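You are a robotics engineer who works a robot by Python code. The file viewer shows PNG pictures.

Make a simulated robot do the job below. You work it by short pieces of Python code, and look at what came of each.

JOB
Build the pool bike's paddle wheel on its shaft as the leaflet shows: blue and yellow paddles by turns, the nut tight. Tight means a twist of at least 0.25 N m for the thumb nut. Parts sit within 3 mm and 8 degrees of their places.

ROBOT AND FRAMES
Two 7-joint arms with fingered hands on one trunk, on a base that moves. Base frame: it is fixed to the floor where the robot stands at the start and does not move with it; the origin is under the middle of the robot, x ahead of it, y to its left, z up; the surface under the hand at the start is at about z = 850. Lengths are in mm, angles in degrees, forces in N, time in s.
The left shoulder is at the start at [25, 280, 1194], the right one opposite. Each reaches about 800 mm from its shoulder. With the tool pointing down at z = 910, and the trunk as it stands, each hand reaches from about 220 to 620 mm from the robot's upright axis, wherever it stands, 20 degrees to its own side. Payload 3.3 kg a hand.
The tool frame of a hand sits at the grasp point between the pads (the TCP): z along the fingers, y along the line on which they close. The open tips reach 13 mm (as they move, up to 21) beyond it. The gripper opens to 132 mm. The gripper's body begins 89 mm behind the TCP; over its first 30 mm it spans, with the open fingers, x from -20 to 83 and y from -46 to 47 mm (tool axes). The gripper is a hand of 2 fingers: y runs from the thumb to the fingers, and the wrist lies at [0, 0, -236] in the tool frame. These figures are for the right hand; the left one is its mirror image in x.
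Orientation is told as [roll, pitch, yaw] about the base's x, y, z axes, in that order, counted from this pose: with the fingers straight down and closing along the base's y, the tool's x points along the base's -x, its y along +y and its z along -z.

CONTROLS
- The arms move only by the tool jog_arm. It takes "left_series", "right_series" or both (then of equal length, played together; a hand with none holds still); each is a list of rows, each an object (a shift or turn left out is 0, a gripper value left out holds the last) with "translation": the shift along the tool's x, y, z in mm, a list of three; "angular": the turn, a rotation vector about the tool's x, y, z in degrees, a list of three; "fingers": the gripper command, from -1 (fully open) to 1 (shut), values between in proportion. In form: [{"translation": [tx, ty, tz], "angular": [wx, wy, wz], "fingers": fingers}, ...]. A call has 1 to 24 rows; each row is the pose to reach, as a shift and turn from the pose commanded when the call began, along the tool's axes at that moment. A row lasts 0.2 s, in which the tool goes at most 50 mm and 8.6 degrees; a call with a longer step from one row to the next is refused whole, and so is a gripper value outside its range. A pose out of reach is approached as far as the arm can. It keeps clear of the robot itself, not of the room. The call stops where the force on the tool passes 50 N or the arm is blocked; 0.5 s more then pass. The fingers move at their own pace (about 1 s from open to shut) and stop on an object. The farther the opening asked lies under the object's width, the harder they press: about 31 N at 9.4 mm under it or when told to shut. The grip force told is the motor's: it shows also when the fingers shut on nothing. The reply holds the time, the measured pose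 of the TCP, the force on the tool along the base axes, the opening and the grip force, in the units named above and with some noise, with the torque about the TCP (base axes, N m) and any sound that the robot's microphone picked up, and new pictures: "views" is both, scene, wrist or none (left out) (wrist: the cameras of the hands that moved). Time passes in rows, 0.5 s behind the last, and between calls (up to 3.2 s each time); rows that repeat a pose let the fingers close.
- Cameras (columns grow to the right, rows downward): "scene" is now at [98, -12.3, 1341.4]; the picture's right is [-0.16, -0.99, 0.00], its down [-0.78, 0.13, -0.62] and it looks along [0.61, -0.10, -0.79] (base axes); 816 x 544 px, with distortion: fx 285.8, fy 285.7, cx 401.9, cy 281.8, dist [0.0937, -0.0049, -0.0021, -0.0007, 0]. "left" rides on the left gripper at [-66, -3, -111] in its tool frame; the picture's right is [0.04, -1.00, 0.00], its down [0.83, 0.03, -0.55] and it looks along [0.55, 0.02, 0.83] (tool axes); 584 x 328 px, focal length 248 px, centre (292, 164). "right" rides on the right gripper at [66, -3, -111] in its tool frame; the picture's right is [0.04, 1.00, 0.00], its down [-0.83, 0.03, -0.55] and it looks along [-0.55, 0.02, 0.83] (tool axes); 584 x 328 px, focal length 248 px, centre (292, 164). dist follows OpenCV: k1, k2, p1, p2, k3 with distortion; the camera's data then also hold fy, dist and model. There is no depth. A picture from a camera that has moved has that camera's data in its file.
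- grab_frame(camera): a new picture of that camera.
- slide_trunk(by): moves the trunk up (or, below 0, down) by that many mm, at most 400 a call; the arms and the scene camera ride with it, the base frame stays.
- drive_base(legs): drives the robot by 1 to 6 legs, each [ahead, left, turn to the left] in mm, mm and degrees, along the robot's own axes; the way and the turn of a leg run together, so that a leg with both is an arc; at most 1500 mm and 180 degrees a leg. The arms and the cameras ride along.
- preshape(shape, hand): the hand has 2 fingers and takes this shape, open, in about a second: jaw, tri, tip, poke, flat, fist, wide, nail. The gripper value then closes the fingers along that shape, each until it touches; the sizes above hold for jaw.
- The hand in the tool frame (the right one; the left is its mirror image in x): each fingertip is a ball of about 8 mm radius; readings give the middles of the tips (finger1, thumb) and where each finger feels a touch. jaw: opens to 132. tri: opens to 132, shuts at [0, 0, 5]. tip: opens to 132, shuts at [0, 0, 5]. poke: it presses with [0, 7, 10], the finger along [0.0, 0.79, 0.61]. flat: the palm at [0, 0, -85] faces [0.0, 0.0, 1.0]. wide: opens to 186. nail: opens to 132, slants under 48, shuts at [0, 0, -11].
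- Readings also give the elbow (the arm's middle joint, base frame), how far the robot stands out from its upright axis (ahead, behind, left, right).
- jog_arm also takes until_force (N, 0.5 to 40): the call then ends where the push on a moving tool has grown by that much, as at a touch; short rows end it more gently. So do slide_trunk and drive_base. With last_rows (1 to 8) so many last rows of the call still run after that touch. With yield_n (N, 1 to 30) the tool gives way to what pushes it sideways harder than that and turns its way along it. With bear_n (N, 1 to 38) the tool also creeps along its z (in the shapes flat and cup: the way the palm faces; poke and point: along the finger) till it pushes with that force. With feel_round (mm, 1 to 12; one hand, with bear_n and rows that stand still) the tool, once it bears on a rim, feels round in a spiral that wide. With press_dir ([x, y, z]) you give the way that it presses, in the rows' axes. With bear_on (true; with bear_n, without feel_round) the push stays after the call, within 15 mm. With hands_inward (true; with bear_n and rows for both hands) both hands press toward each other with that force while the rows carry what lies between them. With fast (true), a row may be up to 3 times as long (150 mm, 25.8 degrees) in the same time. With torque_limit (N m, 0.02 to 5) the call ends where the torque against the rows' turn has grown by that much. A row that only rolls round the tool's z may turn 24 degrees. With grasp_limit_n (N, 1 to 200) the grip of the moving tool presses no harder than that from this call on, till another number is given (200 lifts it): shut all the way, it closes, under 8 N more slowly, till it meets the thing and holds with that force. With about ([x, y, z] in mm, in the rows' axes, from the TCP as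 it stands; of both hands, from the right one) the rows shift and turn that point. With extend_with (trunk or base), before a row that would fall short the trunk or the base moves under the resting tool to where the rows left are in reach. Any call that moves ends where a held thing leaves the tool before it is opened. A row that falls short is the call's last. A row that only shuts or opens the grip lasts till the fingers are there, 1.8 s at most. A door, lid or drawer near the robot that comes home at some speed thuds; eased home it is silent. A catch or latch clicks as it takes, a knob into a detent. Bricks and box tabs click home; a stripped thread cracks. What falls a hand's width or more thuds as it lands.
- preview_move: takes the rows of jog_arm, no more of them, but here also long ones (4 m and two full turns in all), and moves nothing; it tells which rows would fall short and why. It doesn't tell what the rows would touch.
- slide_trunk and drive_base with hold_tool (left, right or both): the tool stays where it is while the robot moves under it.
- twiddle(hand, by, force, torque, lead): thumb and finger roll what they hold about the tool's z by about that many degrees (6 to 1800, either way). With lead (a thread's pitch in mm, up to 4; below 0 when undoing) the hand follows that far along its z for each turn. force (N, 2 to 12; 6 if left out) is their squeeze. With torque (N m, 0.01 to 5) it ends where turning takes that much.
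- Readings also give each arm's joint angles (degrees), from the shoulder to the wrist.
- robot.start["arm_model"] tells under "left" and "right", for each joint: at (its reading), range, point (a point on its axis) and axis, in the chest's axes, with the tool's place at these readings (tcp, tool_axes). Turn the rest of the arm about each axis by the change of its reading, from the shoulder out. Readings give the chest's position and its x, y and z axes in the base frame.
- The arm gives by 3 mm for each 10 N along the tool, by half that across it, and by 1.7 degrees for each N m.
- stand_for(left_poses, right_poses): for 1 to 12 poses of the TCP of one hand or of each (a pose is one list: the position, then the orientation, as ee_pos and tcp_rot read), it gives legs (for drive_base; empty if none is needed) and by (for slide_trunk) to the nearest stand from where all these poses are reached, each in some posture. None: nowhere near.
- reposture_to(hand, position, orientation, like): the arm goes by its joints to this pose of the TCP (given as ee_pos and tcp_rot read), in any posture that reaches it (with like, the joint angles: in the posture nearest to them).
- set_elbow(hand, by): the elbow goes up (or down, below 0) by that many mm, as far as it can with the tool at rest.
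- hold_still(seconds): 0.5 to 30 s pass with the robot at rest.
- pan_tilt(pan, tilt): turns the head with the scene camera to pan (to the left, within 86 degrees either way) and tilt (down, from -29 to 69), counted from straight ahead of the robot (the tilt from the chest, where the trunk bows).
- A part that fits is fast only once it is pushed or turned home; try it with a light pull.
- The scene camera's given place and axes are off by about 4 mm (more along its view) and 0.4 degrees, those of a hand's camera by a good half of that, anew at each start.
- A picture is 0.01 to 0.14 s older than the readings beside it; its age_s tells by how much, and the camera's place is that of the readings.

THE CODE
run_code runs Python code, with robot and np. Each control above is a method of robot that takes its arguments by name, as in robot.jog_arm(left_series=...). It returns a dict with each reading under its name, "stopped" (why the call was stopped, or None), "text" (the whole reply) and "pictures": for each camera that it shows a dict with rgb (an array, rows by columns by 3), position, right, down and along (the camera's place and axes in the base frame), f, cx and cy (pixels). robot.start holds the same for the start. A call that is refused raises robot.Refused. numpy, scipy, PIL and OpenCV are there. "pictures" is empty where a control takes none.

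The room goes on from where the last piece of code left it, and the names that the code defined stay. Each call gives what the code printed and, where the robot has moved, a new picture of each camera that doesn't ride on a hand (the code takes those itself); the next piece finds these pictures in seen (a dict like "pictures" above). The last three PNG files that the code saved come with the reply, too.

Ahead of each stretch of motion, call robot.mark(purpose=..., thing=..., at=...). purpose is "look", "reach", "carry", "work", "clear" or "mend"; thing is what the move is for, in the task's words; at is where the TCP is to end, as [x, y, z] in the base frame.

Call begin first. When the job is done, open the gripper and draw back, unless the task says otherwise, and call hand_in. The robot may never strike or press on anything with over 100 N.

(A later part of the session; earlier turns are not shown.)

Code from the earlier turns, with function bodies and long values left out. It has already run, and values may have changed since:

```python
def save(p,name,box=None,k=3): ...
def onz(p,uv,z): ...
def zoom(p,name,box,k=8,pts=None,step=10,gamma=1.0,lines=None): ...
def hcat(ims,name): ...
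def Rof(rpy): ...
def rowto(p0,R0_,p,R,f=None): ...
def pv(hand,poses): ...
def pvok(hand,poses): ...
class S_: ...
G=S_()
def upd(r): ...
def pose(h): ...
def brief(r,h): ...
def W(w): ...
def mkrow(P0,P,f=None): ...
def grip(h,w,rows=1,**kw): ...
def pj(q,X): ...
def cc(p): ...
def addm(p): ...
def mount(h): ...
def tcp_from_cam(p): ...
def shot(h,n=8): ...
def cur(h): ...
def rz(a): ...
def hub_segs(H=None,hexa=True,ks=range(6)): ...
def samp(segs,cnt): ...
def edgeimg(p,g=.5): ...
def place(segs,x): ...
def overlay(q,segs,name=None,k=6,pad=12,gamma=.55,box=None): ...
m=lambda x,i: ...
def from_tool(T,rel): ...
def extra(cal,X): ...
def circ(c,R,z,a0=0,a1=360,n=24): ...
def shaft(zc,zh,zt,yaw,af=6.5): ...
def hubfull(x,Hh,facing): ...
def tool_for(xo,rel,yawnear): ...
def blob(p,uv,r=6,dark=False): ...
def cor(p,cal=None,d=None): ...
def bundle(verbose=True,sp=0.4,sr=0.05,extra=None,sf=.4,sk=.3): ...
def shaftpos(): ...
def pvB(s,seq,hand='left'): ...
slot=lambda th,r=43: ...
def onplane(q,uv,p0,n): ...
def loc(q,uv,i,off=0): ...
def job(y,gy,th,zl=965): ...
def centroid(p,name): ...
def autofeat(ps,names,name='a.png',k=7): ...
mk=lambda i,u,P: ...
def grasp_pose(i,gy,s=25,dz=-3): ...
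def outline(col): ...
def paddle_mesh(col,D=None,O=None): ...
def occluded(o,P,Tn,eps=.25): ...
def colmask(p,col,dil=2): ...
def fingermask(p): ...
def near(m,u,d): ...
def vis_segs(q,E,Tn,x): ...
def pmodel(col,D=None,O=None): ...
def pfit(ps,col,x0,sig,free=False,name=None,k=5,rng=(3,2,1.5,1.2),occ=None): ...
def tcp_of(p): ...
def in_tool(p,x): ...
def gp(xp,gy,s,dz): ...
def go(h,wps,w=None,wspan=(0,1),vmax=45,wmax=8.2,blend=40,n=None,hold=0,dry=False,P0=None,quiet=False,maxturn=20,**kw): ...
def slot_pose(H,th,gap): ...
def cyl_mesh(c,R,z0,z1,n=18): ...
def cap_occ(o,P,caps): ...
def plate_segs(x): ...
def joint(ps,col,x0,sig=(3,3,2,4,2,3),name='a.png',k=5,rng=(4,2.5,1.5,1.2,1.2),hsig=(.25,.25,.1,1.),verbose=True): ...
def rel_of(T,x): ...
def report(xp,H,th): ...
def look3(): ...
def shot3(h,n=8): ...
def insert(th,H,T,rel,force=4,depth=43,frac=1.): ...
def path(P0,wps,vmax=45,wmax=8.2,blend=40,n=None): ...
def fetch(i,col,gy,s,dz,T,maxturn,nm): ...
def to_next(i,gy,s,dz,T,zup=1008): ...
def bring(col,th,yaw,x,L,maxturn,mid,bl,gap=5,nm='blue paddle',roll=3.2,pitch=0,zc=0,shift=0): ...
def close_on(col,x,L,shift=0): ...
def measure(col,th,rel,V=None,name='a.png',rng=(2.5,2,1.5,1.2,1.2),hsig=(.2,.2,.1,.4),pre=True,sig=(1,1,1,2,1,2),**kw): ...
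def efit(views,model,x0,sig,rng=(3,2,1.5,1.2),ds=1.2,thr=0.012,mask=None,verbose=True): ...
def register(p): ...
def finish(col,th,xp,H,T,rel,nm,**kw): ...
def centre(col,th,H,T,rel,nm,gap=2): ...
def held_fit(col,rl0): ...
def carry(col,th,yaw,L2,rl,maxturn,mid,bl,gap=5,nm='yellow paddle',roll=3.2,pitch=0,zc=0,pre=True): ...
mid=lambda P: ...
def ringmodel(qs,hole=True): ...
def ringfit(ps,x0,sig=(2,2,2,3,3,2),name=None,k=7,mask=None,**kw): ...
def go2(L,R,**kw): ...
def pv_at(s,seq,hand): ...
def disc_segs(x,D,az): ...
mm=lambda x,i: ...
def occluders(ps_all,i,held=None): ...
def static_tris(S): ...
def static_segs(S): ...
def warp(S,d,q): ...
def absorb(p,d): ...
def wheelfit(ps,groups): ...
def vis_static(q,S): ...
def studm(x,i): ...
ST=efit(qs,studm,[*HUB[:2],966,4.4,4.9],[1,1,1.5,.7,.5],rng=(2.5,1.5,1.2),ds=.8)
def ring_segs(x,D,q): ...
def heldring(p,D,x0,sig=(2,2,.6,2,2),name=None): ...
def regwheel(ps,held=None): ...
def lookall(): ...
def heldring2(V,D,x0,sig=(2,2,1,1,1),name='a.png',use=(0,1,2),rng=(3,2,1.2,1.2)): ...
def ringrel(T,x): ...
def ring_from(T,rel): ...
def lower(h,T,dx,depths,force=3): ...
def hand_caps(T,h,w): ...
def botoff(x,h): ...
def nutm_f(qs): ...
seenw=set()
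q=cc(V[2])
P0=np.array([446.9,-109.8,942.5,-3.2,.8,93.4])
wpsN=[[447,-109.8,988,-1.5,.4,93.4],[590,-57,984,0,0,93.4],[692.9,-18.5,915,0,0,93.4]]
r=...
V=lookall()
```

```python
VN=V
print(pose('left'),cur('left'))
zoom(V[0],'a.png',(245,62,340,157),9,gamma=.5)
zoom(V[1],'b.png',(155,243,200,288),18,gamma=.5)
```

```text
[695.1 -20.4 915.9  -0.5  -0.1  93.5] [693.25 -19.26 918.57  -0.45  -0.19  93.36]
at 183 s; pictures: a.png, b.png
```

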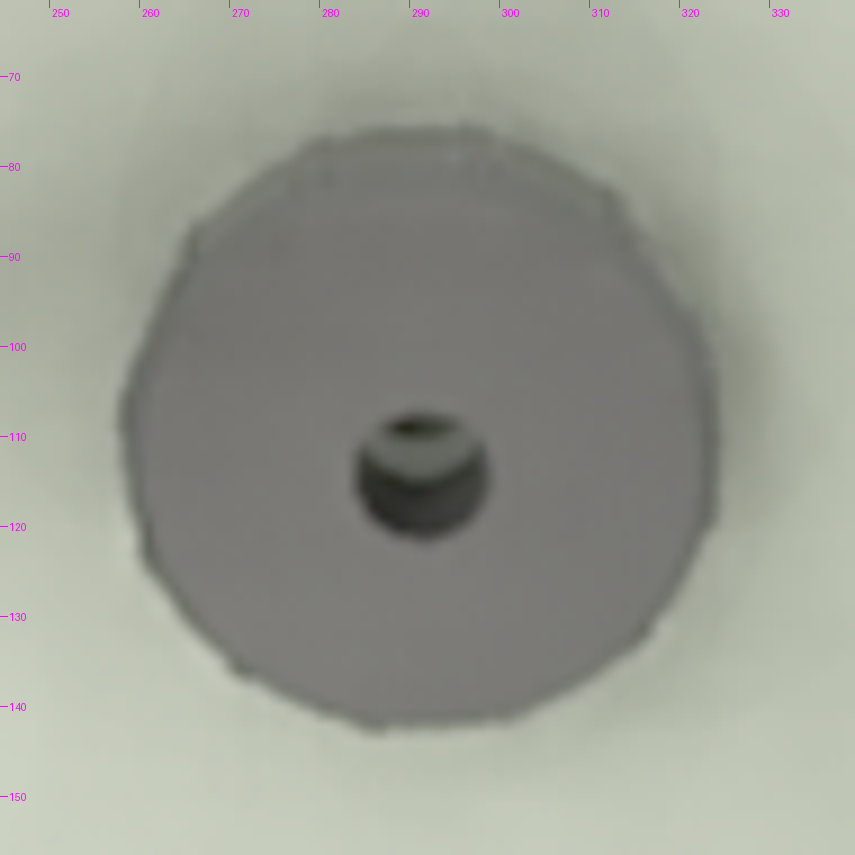

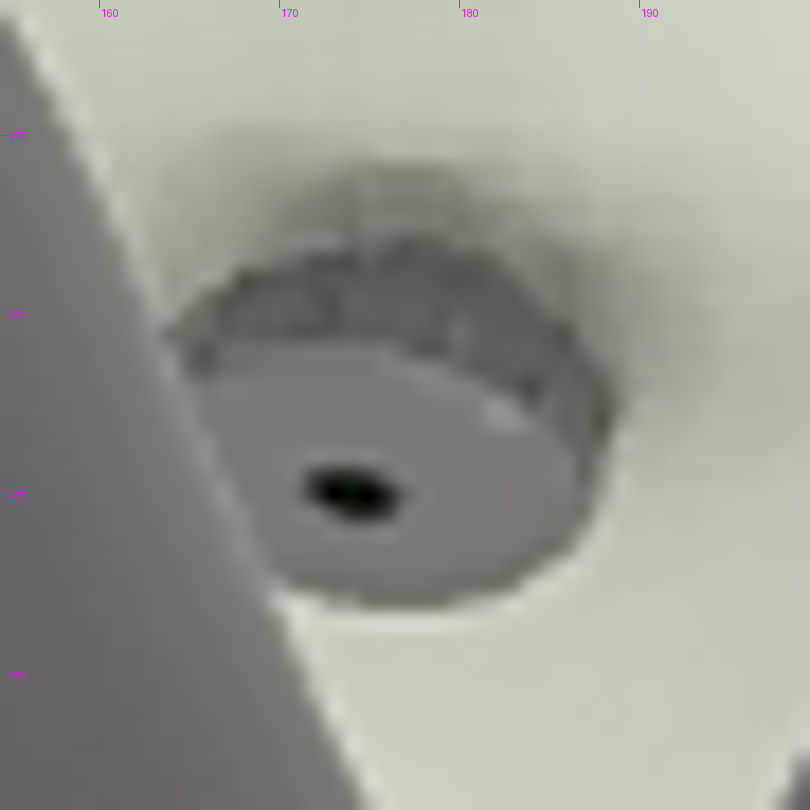

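```python
p=V[0]; q=cc(p); T=tcp_of(p); print('tcp by cam',T)
for z in (871,872.7,874): print(z,onz(q,(291.35,114.3),z), onz(cc(V[1]),(174.1,269.95),z))
def hm(x,i): return np.concatenate([circ(x,x[3],x[2],n=16),circ(x,x[4],x[2]-x[5],150,400,20)])
xN=efit([q],hm,[692.9,-18.5,872.7,5.2,22.7,1],[2,2,.01,.5,1,.3],ds=.7,rng=(3,2,1.2))
overlay(q,hm(xN,0),'a.png',k=9,gamma=.5)
print(q['position'])
```

```text
tcp by cam [693.25 -19.26 918.57  -0.45  -0.19  93.36]
871 [693.25 -18.52 871.  ] [697.18 -14.18 871.  ]
872.7 [693.23 -17.83 872.7 ] [695.51 -16.6  872.7 ]
874 [693.2 -17.3 874. ] [694.24 -18.45 874.  ]
fit [693.27 -17.81 872.7    5.12  22.89   1.42] +- [0.05 0.09 0.01 0.07 0.07 0.23] n [188] med px 0.14
[ 690.69   46.13 1030.73]
at 183 s; pictures: a.png
```

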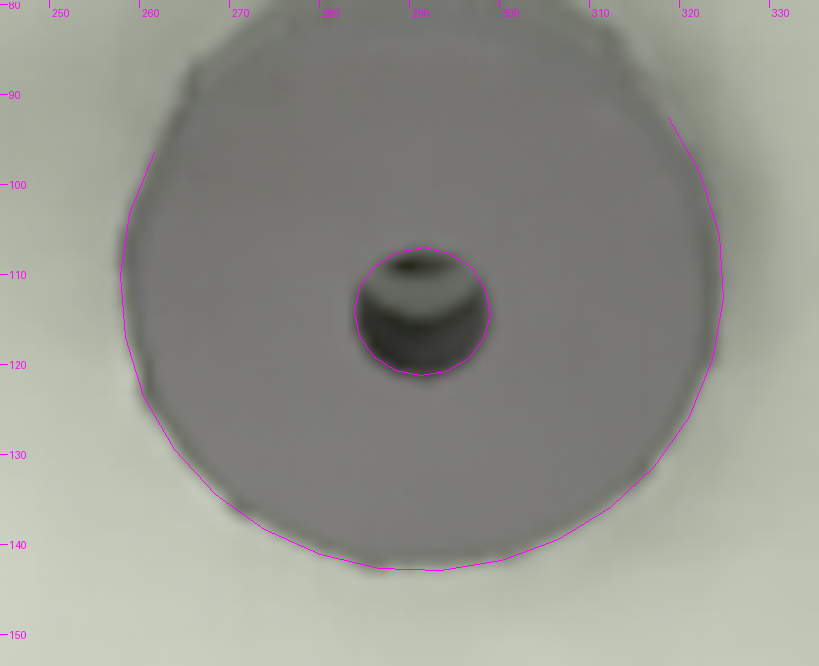

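```python
robot.mark(purpose='reach',thing='thumb nut',at=[692.9,-19,871])
r=go('left',[[692.85,-19.05,871.3,0,0,93.4]],P0=T,w=60,wspan=(0,.75),hold=1)
print(r['left_fingertips'])
p=shot3('left'); T=tcp_of(p); print(T); save(p,'a.png',k=2)
```

```text
left t 184.7 pos [693.5, -18.6, 869.0] rot [0.0, 0.3, 93.5] F [-0.1, 0.7, 0.0] T [-0.02, -0.01, -0.01] w 59.8 gf 0.1 stopped None
   | left joints allow a turn about the tool's z of: [150.0, -210.0]
[[0.0, 36.9, 5.1], [0.5, -39.5, 4.2]]
[693.88 -18.8  869.42   0.     0.27  93.41]
at 185 s; pictures: scene, a.png
```

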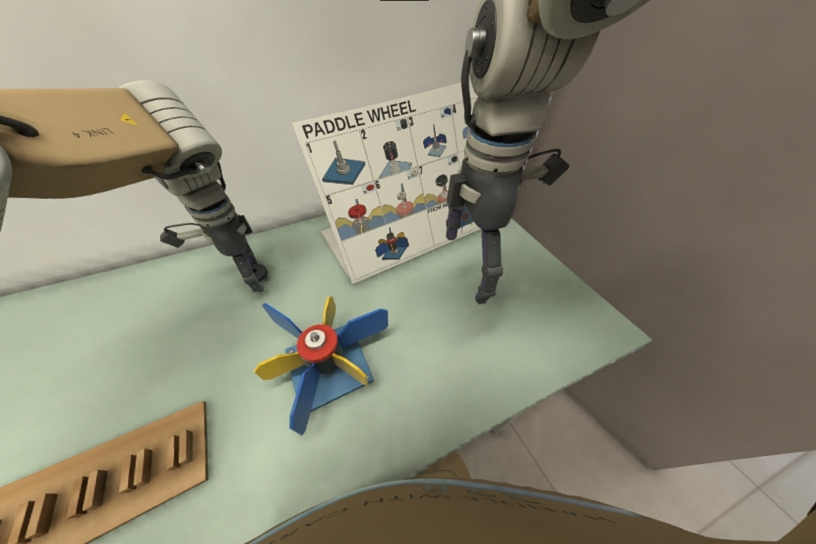

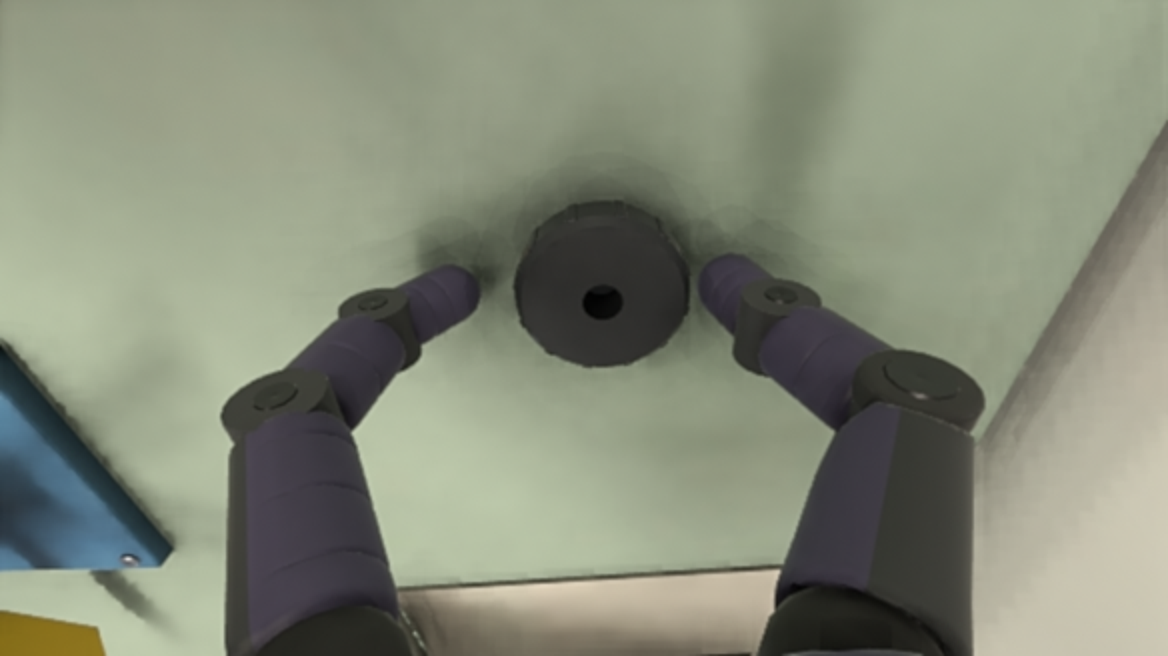

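```python
q=cc(p); pN2=p
c=onz(q,(301,151),872.7); print(c)
def hm2(x,i): return np.concatenate([circ(x,5.12,x[2],n=16),circ(x,22.89,x[2]-1.42,170,380,20)])
xN2=efit([q],hm2,[c[0],c[1],872.7],[3,3,4],ds=.7,rng=(3,2,1.2))
overlay(q,hm2(xN2,0),'a.png',k=7,gamma=.5,box=(215,90,385,195))
Rt=Rof(T[3:]); print('nut top in tool',Rt.T@(xN2[:3]-T[:3]))
print(pose('left'),cur('left'),cur('left'))
tips=[T[:3]+Rt@np.array(t) for t in r['left_fingertips']]; print(tips, pj(q,np.array(tips)))
```

```text
[698.44 -17.25 872.7 ]
fit [698.5  -18.16 870.8 ] +- [0.05 0.18 0.24] n [168] med px 0.3
nut top in tool [-0.36 -4.64 -1.38]
[693.5 -18.6 869.    0.    0.3  93.5] [693.88 -18.8  869.42   0.     0.27  93.41] [693.88 -18.8  869.42   0.     0.27  93.41]
[array([657.05, -21.02, 864.32]), array([733.34, -16.97, 865.22])] [[224.65 147.65]
 [365.24 144.61]]
at 185 s; pictures: a.png
```

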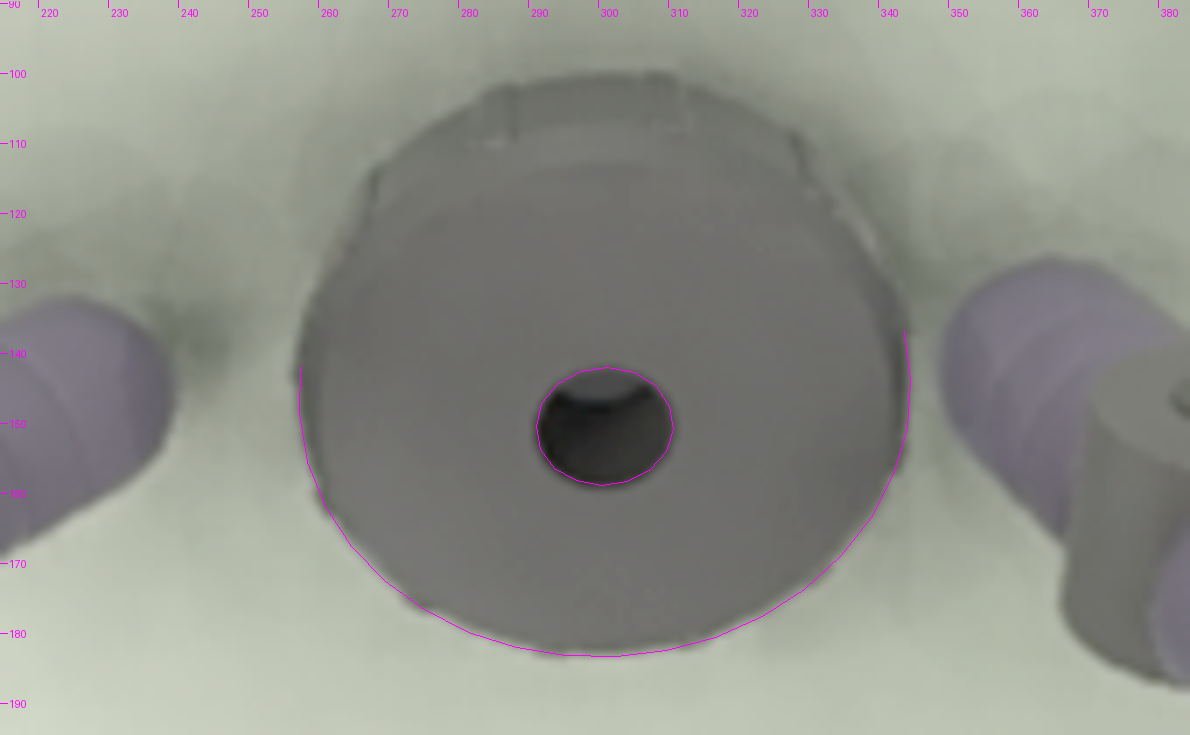

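```python
V=lookall()
hcat([zoom(VN[1],None,(150,240,210,295),9,gamma=.6),zoom(V[1],None,(150,240,210,295),9,gamma=.6)],'a.png')
hcat([zoom(VN[2],None,(235,250,285,300),11,gamma=.6),zoom(V[2],None,(235,250,285,300),11,gamma=.6)],'b.png')
print(G.last['left_joint angles'],G.last['chest position'],G.log[-3].get('chest position'),G.last['left_wrist_force'])
for l in G.log[-5:]: print(l['clock'],l['chest position'],l['robot x, y, heading'],l['left_joint angles'],l.get('left_touch'))
print(V[1]['position'],VN[1]['position'],V[2]['position'],VN[2]['position'])
```

```text
[101.2, 1.7, -136.8, 43.6, -60.7, 39.2, -24.7] [135.3, -115.7, 1190.5] [135.3, -115.8, 1190.5] [-0.1, 0.7, 0.0]
177.4 [135.0, -115.7, 1192.4] [126.1, -110.4, -13.1] [119.1, 3.3, -107.4, 114.6, -65.8, 15.5, 37.7] [[-0.7, 14.1, -10.3], [1.2, -15.1, -10.0]]
178.7 [135.1, -115.6, 1192.4] [126.1, -110.4, -13.1] [119.1, 3.3, -107.4, 114.6, -65.8, 15.5, 37.7] [[-4.3, 24.5, -2.2], None]
181.6 [135.3, -115.8, 1190.5] [126.1, -110.4, -13.1] [107.3, 1.4, -137.0, 45.7, -64.6, 42.5, -25.6] None
182.5 [135.3, -115.7, 1190.5] [126.1, -110.4, -13.1] [107.4, 1.5, -136.9, 45.9, -64.6, 42.3, -25.6] None
184.7 [135.3, -115.7, 1190.5] [126.1, -110.4, -13.1] [101.2, 1.7, -136.8, 43.6, -60.7, 39.2, -24.7] None
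[ 428.3 -405.3 1146.4] [ 428.3 -405.3 1146.4] [ 218.4 -148.4 1338.5] [ 218.3 -148.4 1338.5]
at 185 s; pictures: a.png, b.png
```

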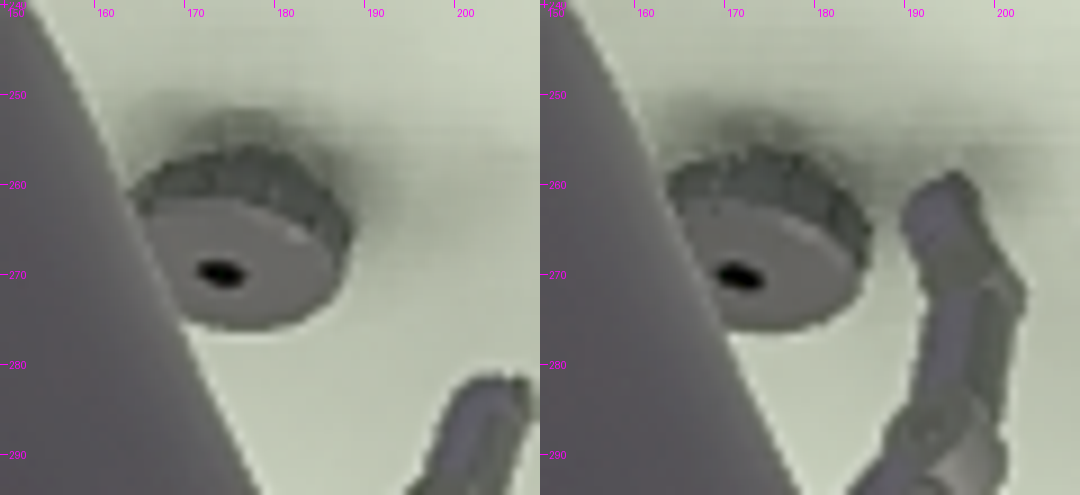

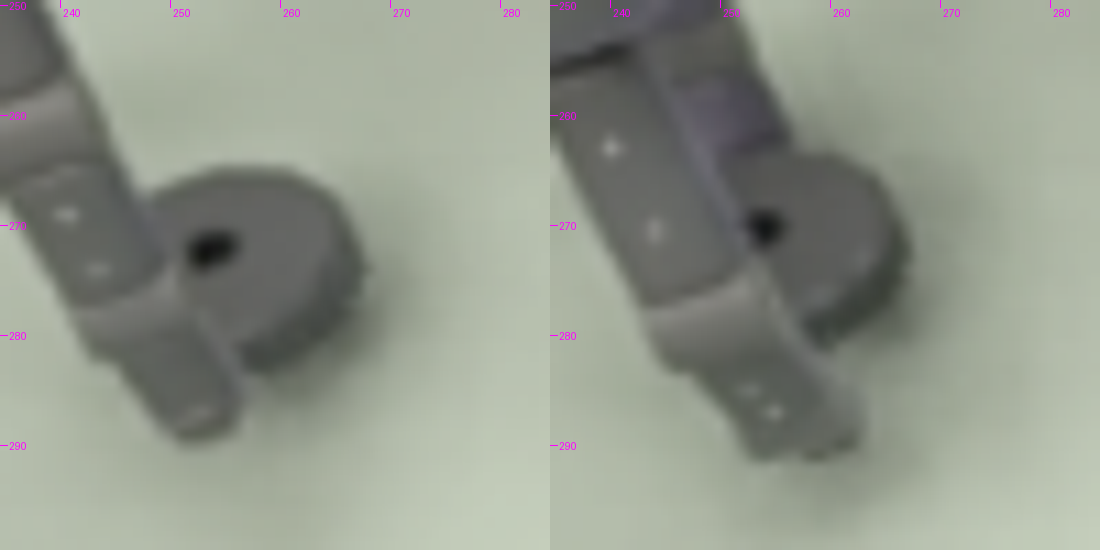

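```python
robot.mark(purpose='reach',thing='thumb nut',at=[697.8,-19.3,869.4])
rows=[{'translation':[.7,-3.9,0]},{'translation':[.7,-3.9,0],'fingers':W(54)},{'translation':[.7,-3.9,0],'fingers':1.0},{'translation':[.7,-3.9,0],'fingers':1.0}]
r=upd(robot.jog_arm(left_series=rows,grasp_limit_n=10)); G.f['left']=1.0; brief(r,'left'); print(r['left_fingertips'],r.get('left_touch'))
p=shot3('left'); T=tcp_of(p); print(T); q=cc(p)
xN3=efit([q],hm2,[698.5,-18.2,870.8],[3,3,4],ds=.7,rng=(4,3,2,1.2))
overlay(q,hm2(xN3,0),'a.png',k=7,gamma=.5,box=(215,90,385,195))
Rt=Rof(T[3:]); print('nut top in tool',Rt.T@(xN3[:3]-T[:3])); pN3=p
```

```text
left t 186.5 pos [696.6, -19.4, 868.0] rot [0.0, 0.1, 93.3] F [0.3, -0.4, -0.2] T [0.01, 0.0, 0.02] w 40.4 gf 9.9 stopped None
   | left joints allow a turn about the tool's z of: [150.0, -210.0]
[[-0.4, 26.1, 4.8], [-0.5, -29.6, 5.2]] [[0.4, 21.9, 5.3], [-0.6, -23.3, 5.0]]
[696.12 -19.95 868.85  -0.01   0.3   93.34]
fit [696.54 -18.82 870.55] +- [0.05 0.21 0.28] n [168] med px 0.3
nut top in tool [-1.09 -0.48 -1.71]
at 187 s; pictures: scene, a.png
```

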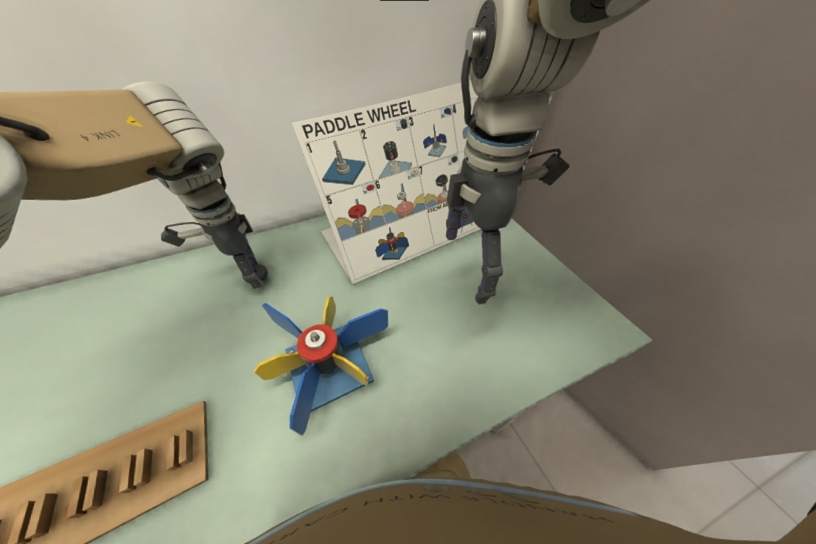

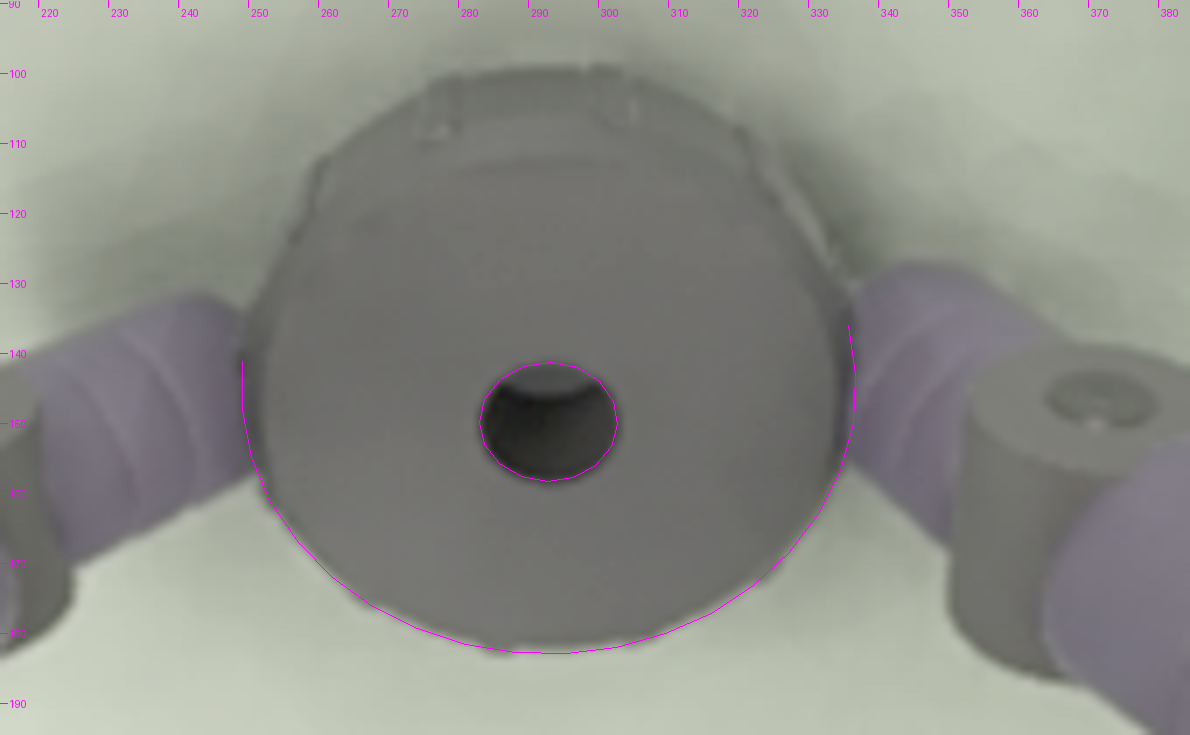

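```python
relN=Rt.T@(xN3[:3]-T[:3]); TN0=T.copy()
Rg=Rof([0,0.3,93.4]); tgt=np.array([ST[0],ST[1],ST[2]+8+20.5])-Rg@relN; print(tgt)
wpsC=[[695,-20.3,915,0,.3,93.4],[595,-56,1003,0,.3,93.4],[470,-101.5,1003,0,.3,93.4],[*tgt,0,.3,93.4]]
blC=[(23,40),(50,50),(30,12)]
print(go('left',wpsC,P0=T,blend=blC,vmax=40,dry=True))
print(path(T,wpsC,40,blend=blC).round(1))
```

```text
[ 446.61 -110.08  993.14]
13 rows; every row is in reach
True
[[ 695.8  -20.   880.3   -0.     0.3   93.4]
 [ 693.7  -20.8  903.    -0.     0.3   93.4]
 [ 673.   -28.2  934.    -0.     0.3   93.4]
 [ 644.4  -38.4  959.6    0.     0.3   93.4]
 [ 614.7  -49.   983.6    0.     0.3   93.4]
 [ 580.4  -61.3  998.9    0.     0.3   93.4]
 [ 543.4  -74.8 1003.     0.     0.3   93.4]
 [ 508.1  -87.6 1003.     0.     0.3   93.4]
 [ 483.7  -96.5 1002.6    0.     0.3   93.4]
 [ 467.6 -102.4 1000.9    0.     0.3   93.4]
 [ 457.4 -106.1  997.7    0.     0.3   93.4]
 [ 450.9 -108.5  995.     0.     0.3   93.4]
 [ 446.6 -110.1  993.1    0.     0.3   93.4]]
at 187 s; pictures: scene
```

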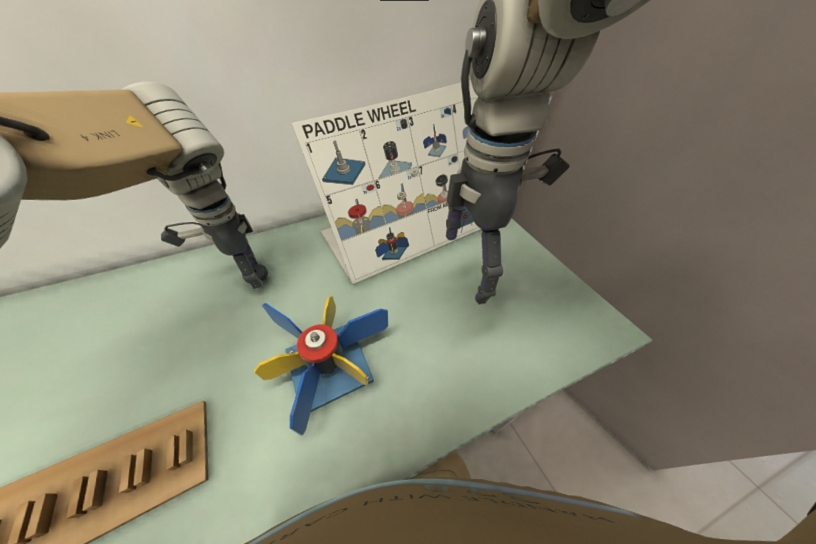

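```python
robot.mark(purpose='carry',thing='thumb nut',at=[float(v) for v in tgt])
r=go('left',wpsC,P0=TN0,blend=blC,vmax=40,hold=1)
print(r['left_fingertips'],r.get('left_touch'))
V=lookall()
save(V[0],'a.png',k=2); zoom(V[1],'b.png',(270,235,345,320),11,gamma=.6)
```

```text
left t 190.0 pos [447.9, -109.3, 993.7] rot [0.3, 0.1, 93.4] F [0.3, 0.3, 0.5] T [0.02, 0.01, 0.03] w 40.2 gf 10.7 stopped None
   | left joints allow a turn about the tool's z of: [210.0, -140.0]
[[-0.4, 26.1, 4.8], [0.2, -28.5, 5.2]] [[-0.2, 23.2, 5.9], [-0.3, -23.3, 4.8]]
at 190 s; pictures: scene, a.png, b.png
```

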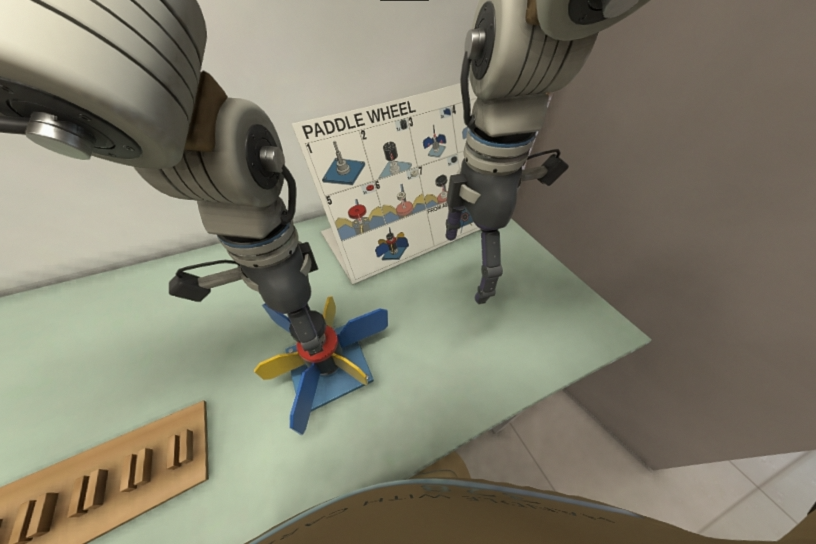

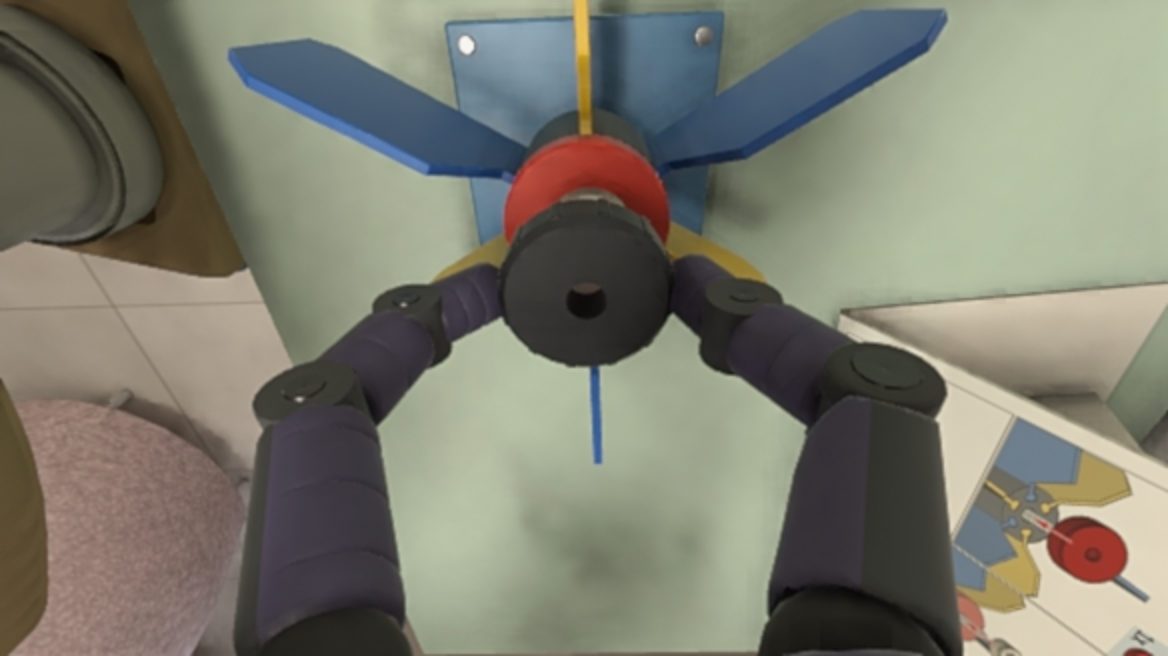

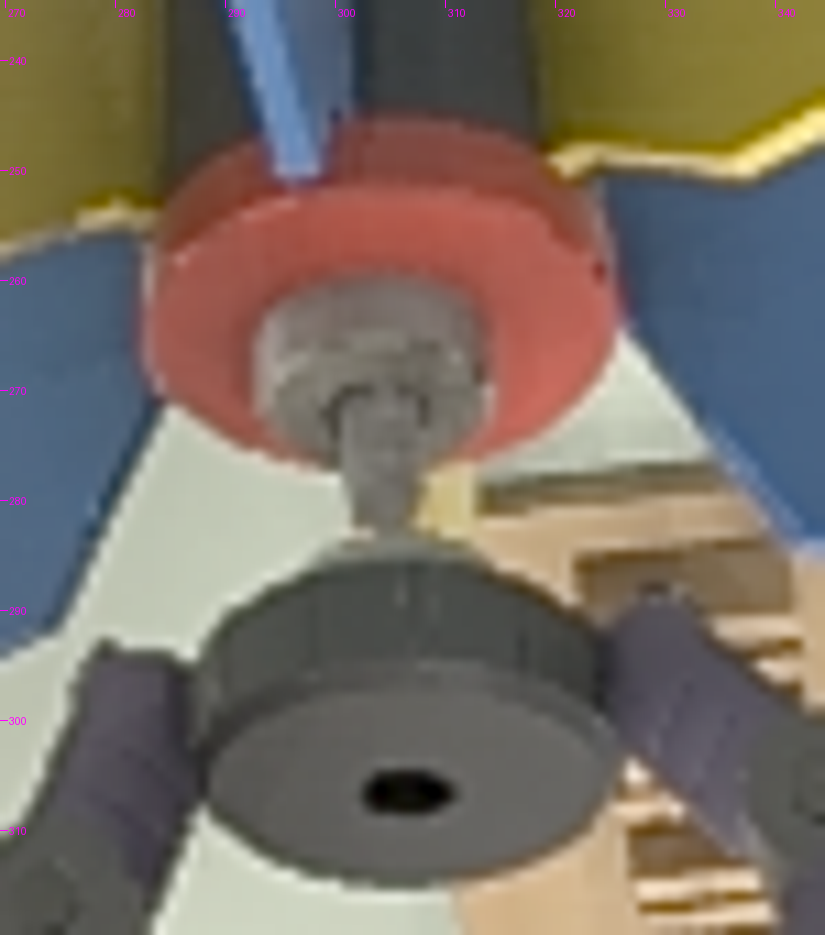

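```python
regwheel(V,held=(np.array([447.5,-109,995.]),24,22))
T=tcp_of(V[0]); Rt=Rof(T[3:]); print('T',T,'nut by rel',T[:3]+Rt@relN)
def nutm(x,q):
    o=q['position']; az=np.degrees(np.arctan2(o[1]-G.c[1],o[0]-G.c[0]))
    s=[circ((0,0),5.12,0,n=16),circ((0,0),22.8,-1.42,az+110,az+250,14),circ((0,0),23.0,-x[5],az-55,az+55,12)]
    return place(np.concatenate(s),np.r_[x[:5],0])
def nutfit(V,x0,sig=(2,2,2,.7,.7,1.),use=(0,1),name='a.png',rng=(3,2,1.2,1.2)):
    qs=[cc(V[i]) for i in use]; G.c=np.array(x0[:2]); caps=[occluders(V,i) for i in use]
    x=efit(qs,lambda x,i:nutm(x,qs[i]),x0,sig,rng=rng,ds=.8,mask=lambda i,u,P:~cap_occ(qs[i]['position'],P,[(a,b,r*.9) for a,b,r in caps[i]]))
    ims=[]
    for q in qs:
        sg=np.concatenate([nutm(x,q),circ(ST,4.1,ST[2],n=12)]); U=pj(q,sg.reshape(-1,3)); w=np.ptp(U[:,0])+20; ims.append(overlay(q,sg,k=int(max(3,640/w)),gamma=.55,pad=12))
    hcat(ims,name); return x
xn=nutfit(V,[*(T[:3]+Rt@relN),0,0,13])
print('rel',Rt.T@(xn[:3]-T[:3]), 'off',xn[:2]-ST[:2])
```

```text
left shift [ 0.46 -0.37  0.66  0.07  0.06  0.07] n 517 med 0.23
right shift [ 0.39 -0.9   0.69 -0.    0.02 -0.01] n 674 med 0.15
scene shift [-2.03 -0.09 -1.96  0.02  0.04 -0.06] n 753 med 0.13
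T [ 446.03 -109.71  994.19    0.26    0.17   93.35] nut by rel [ 446.46 -108.58  995.89]
fit [ 446.4  -108.05  997.2     1.78    0.47   11.28] +- [0.07 0.05 0.06 0.21 0.31 0.12] n [154, 162] med px 0.2
rel [-1.62 -0.45 -3.02] off [-0.63  0.9 ]
at 190 s; pictures: a.png
```

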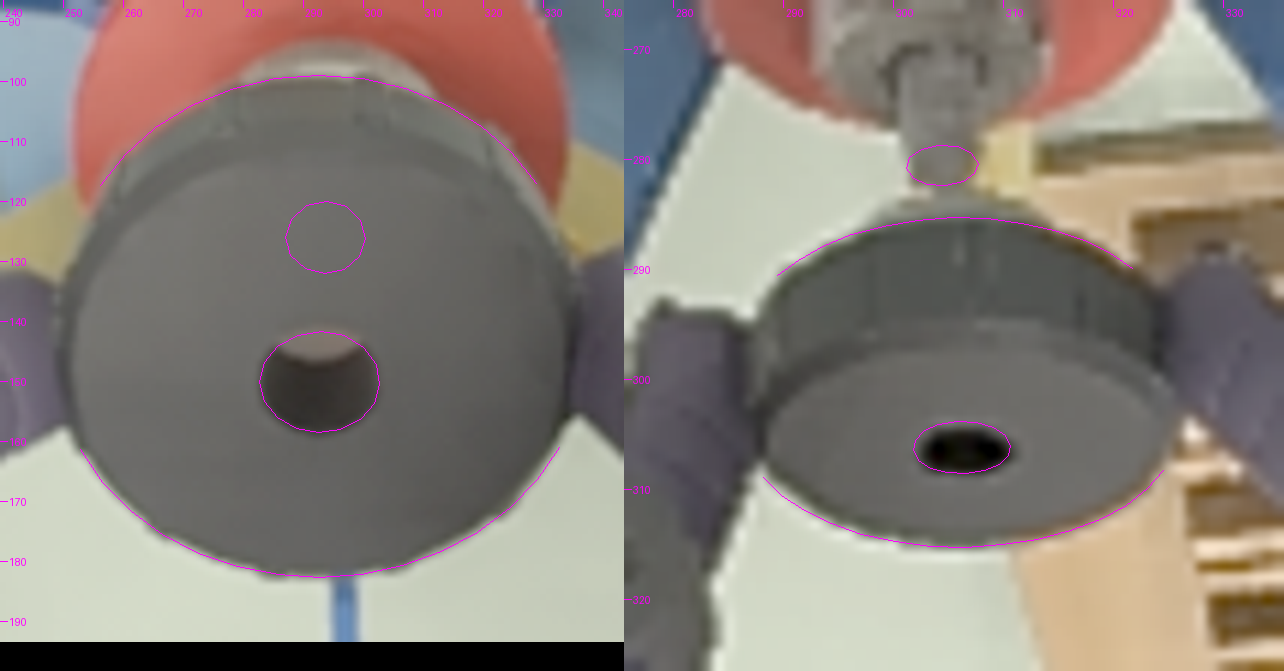

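```python
robot.mark(purpose='carry',thing='thumb nut',at=[446.6,-110.5,982])
r=lower('left',T,(0.6,-0.85),[3,6,8,9.5,11,12.5,14,15.5,17,18.5],force=3)
print(r['left_fingertips'],r.get('left_touch'))
V=lookall()
regwheel(V,held=(np.array([447.,-109,986.]),24,22))
T=tcp_of(V[0]); Rt=Rof(T[3:]); relN=np.array([-1.62,-.45,-3.02]); print('T',T,'nut by rel',T[:3]+Rt@relN)
xn=nutfit(V,[*(T[:3]+Rt@relN),0,0,11.3]); print('rel',Rt.T@(xn[:3]-T[:3]), 'off',xn[:2]-ST[:2])
```

```text
left t 192.6 pos [448.6, -110.9, 979.7] rot [0.3, 0.1, 93.3] F [-1.7, -1.0, 0.0] T [0.01, -0.01, 0.0] w 40.2 gf 10.3 stopped stopped in row 10 (left hand): the force on the tool changed by as much as was asked; the commanded pose now lies on the row's line, as far along as the tool got
   | left joints allow a turn about the tool's z of: [210.0, -140.0]
   | stopped in row 10 (left hand): the force on the tool changed by as much as was asked; the commanded pose now lies on the row's line, as far along as the tool got
[[0.1, 27.9, 4.4], [-0.5, -27.3, 3.9]] [[0.0, 22.3, 5.3], [-0.5, -21.8, 3.8]]
left shift [ 0.35 -0.44  0.42  0.08  0.05  0.06] n 550 med 0.23
right shift [ 0.46 -0.94  0.73  0.    0.01  0.  ] n 657 med 0.15
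scene shift [-2.02 -0.1  -1.89  0.01  0.03 -0.05] n 718 med 0.13
T [ 447.42 -110.75  978.93    0.27    0.17   93.3 ] nut by rel [ 447.79 -109.1   981.94]
fit [ 447.11 -109.06  982.02    1.29    0.19   11.4 ] +- [0.07 0.06 0.07 0.22 0.32 0.13] n [155, 162] med px 0.2
rel [-1.69  0.23 -3.1 ] off [ 0.08 -0.11]
at 193 s; pictures: scene, a.png
```

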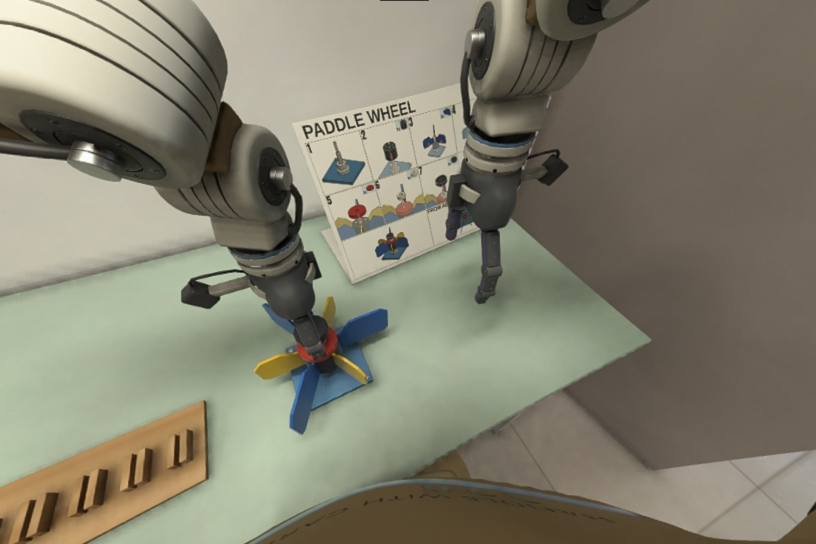

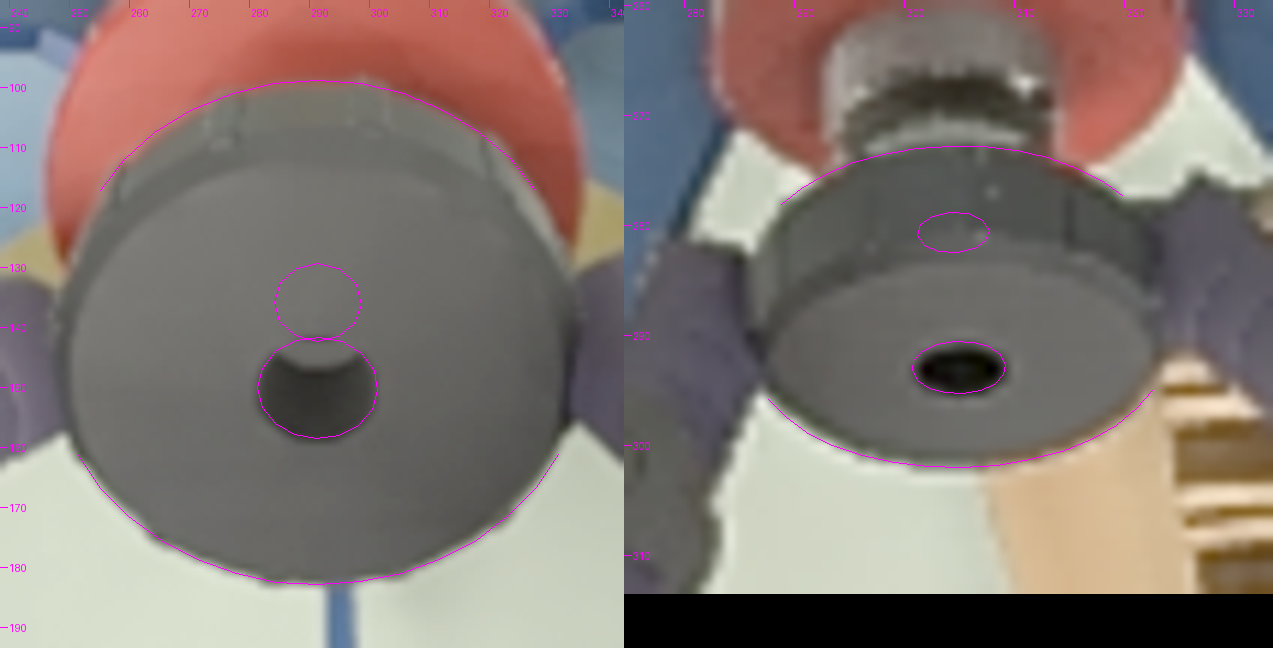

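```python
xn0=xn.copy(); V0=V
robot.mark(purpose='work',thing='thumb nut',at=[447.4,-110.5,978])
ang=[10,30,54,78,102,126,150,172,188,195]
rows=[{'translation':[0,0,0],'angular':[0,0,a]} for a in ang]
y0=G.yaw['left']
r=robot.jog_arm(left_series=rows,bear_n=2.5,torque_limit=0.3,about=[-0.4,0.9,0])
G.yaw['left']=y0-100; upd(r); brief(r,'left'); print(G.yaw, r['left_fingertips'],r.get('left_touch'),r['left_joint angles'])
V=lookall()
save(V[0],'b.png',k=2)
hcat([zoom(V0[1],None,(275,245,335,310),10,gamma=.6),zoom(V[1],None,(275,245,335,310),10,gamma=.6)],'c.png')
```

```text
left t 195.0 pos [447.3, -109.3, 975.8] rot [0.0, 0.2, -101.5] F [2.1, 3.2, 3.1] T [0.0, -0.05, 0.0] w 40.3 gf 9.7 stopped None
   | left joints allow a turn about the tool's z of: [20.0, -330.0]
{'left': np.float64(-101.5), 'right': np.float64(80.20000000000002)} [[0.1, 27.9, 4.4], [-0.5, -27.3, 3.9]] [[0.1, 22.9, 5.1], [-0.3, -22.2, 4.1]] [134.6, 0.8, -119.6, 113.1, -47.4, 29.3, -156.2]
at 195 s; pictures: scene, b.png, c.png
```

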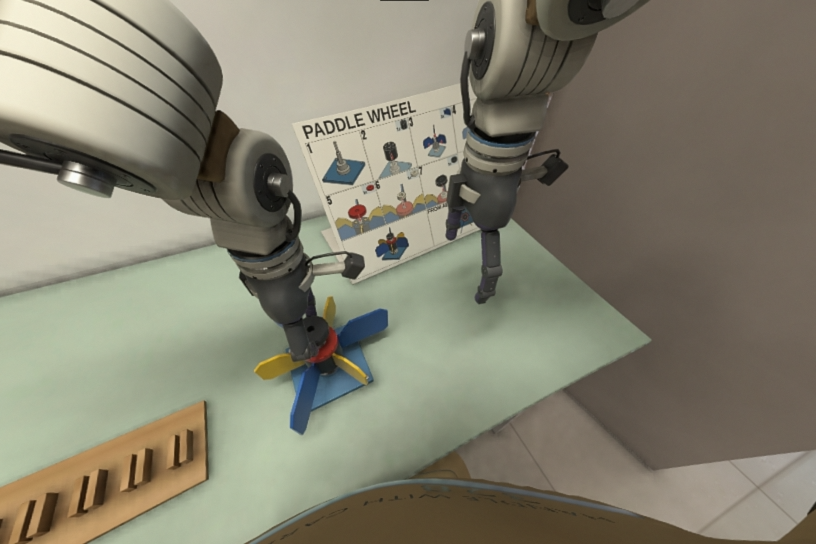

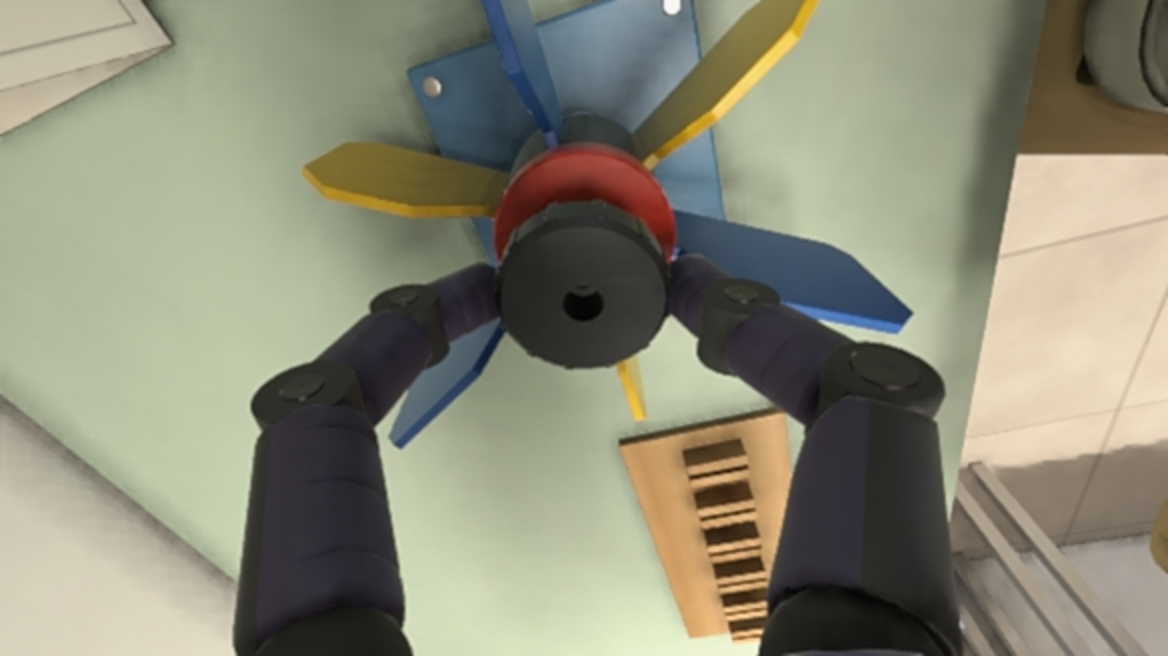

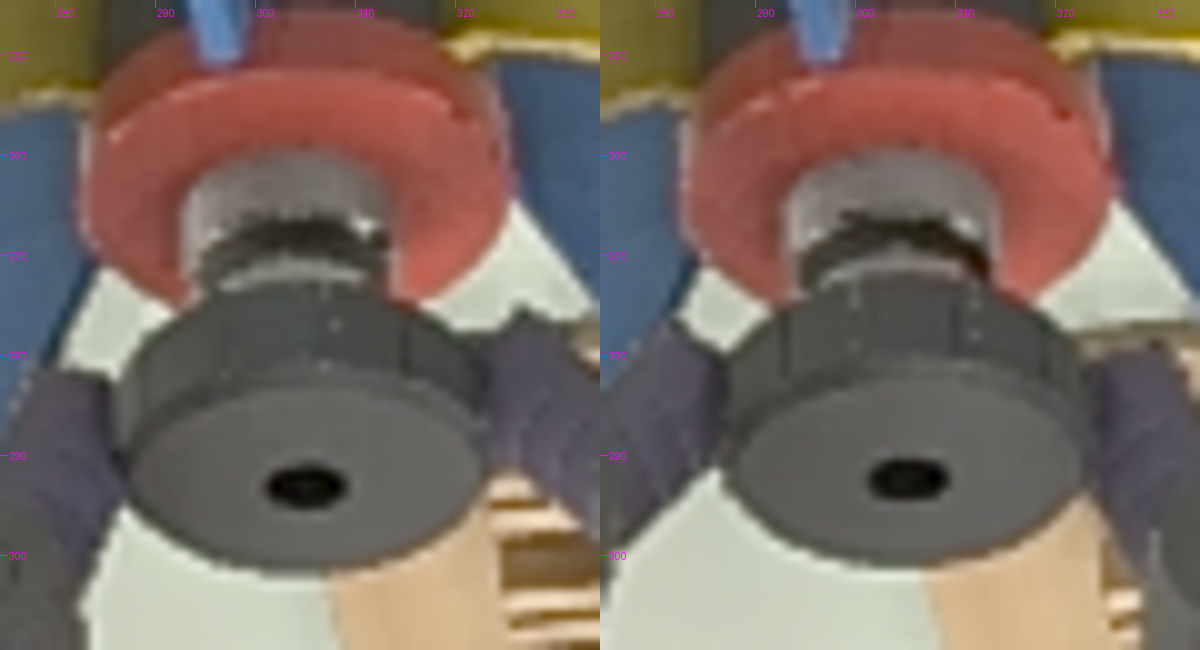

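```python
regwheel(V,held=(np.array([447.,-109,981.]),24,22))
T=tcp_of(V[0]); Rt=Rof(T[3:]); print('T',T,'nut by rel',T[:3]+Rt@relN)
def nutz(V,z0,name='a.png'):
    return nutfit(V,[447.07,-109.05,z0,1.,0,11.35],sig=(.6,.01,3,.01,.01,.01),use=(1,),name=name)
a=nutz(V0,982); b=nutz(V,981.2); print('sank',a[2]-b[2],'pitch',(a[2]-b[2])*360/195)
xn=nutfit(V,[447.07,-109.05,b[2],0,0,11.3]); print('rel',Rt.T@(xn[:3]-T[:3]), 'off',xn[:2]-ST[:2])
```

```text
left shift [ 0.88  0.33 -0.69  0.02  0.11 -0.22] n 511 med 0.2
right shift [ 0.3  -0.83  0.54  0.01 -0.    0.  ] n 650 med 0.17
scene shift [-1.96 -0.1  -1.93  0.03  0.03 -0.05] n 669 med 0.16
T [ 446.83 -107.75  977.92    0.01    0.13 -101.24] nut by rel [ 446.07 -109.26  980.93]
fit [ 446.93 -109.05  982.07    1.      0.     11.35] +- [0.15 0.01 0.08 0.01 0.01 0.01] n [162] med px 0.2
fit [ 446.78 -109.05  981.27    1.     -0.     11.35] +- [0.16 0.01 0.08 0.01 0.01 0.01] n [159] med px 0.2
sank 0.799705482957279 pitch 1.4763793531518996
fit [ 446.87 -109.39  981.51   -0.2     0.04   11.66] +- [0.07 0.1  0.12 0.36 0.34 0.2 ] n [150, 159] med px 0.3
rel [-1.59  0.37 -3.6 ] off [-0.16 -0.44]
at 195 s; pictures: a.png
```

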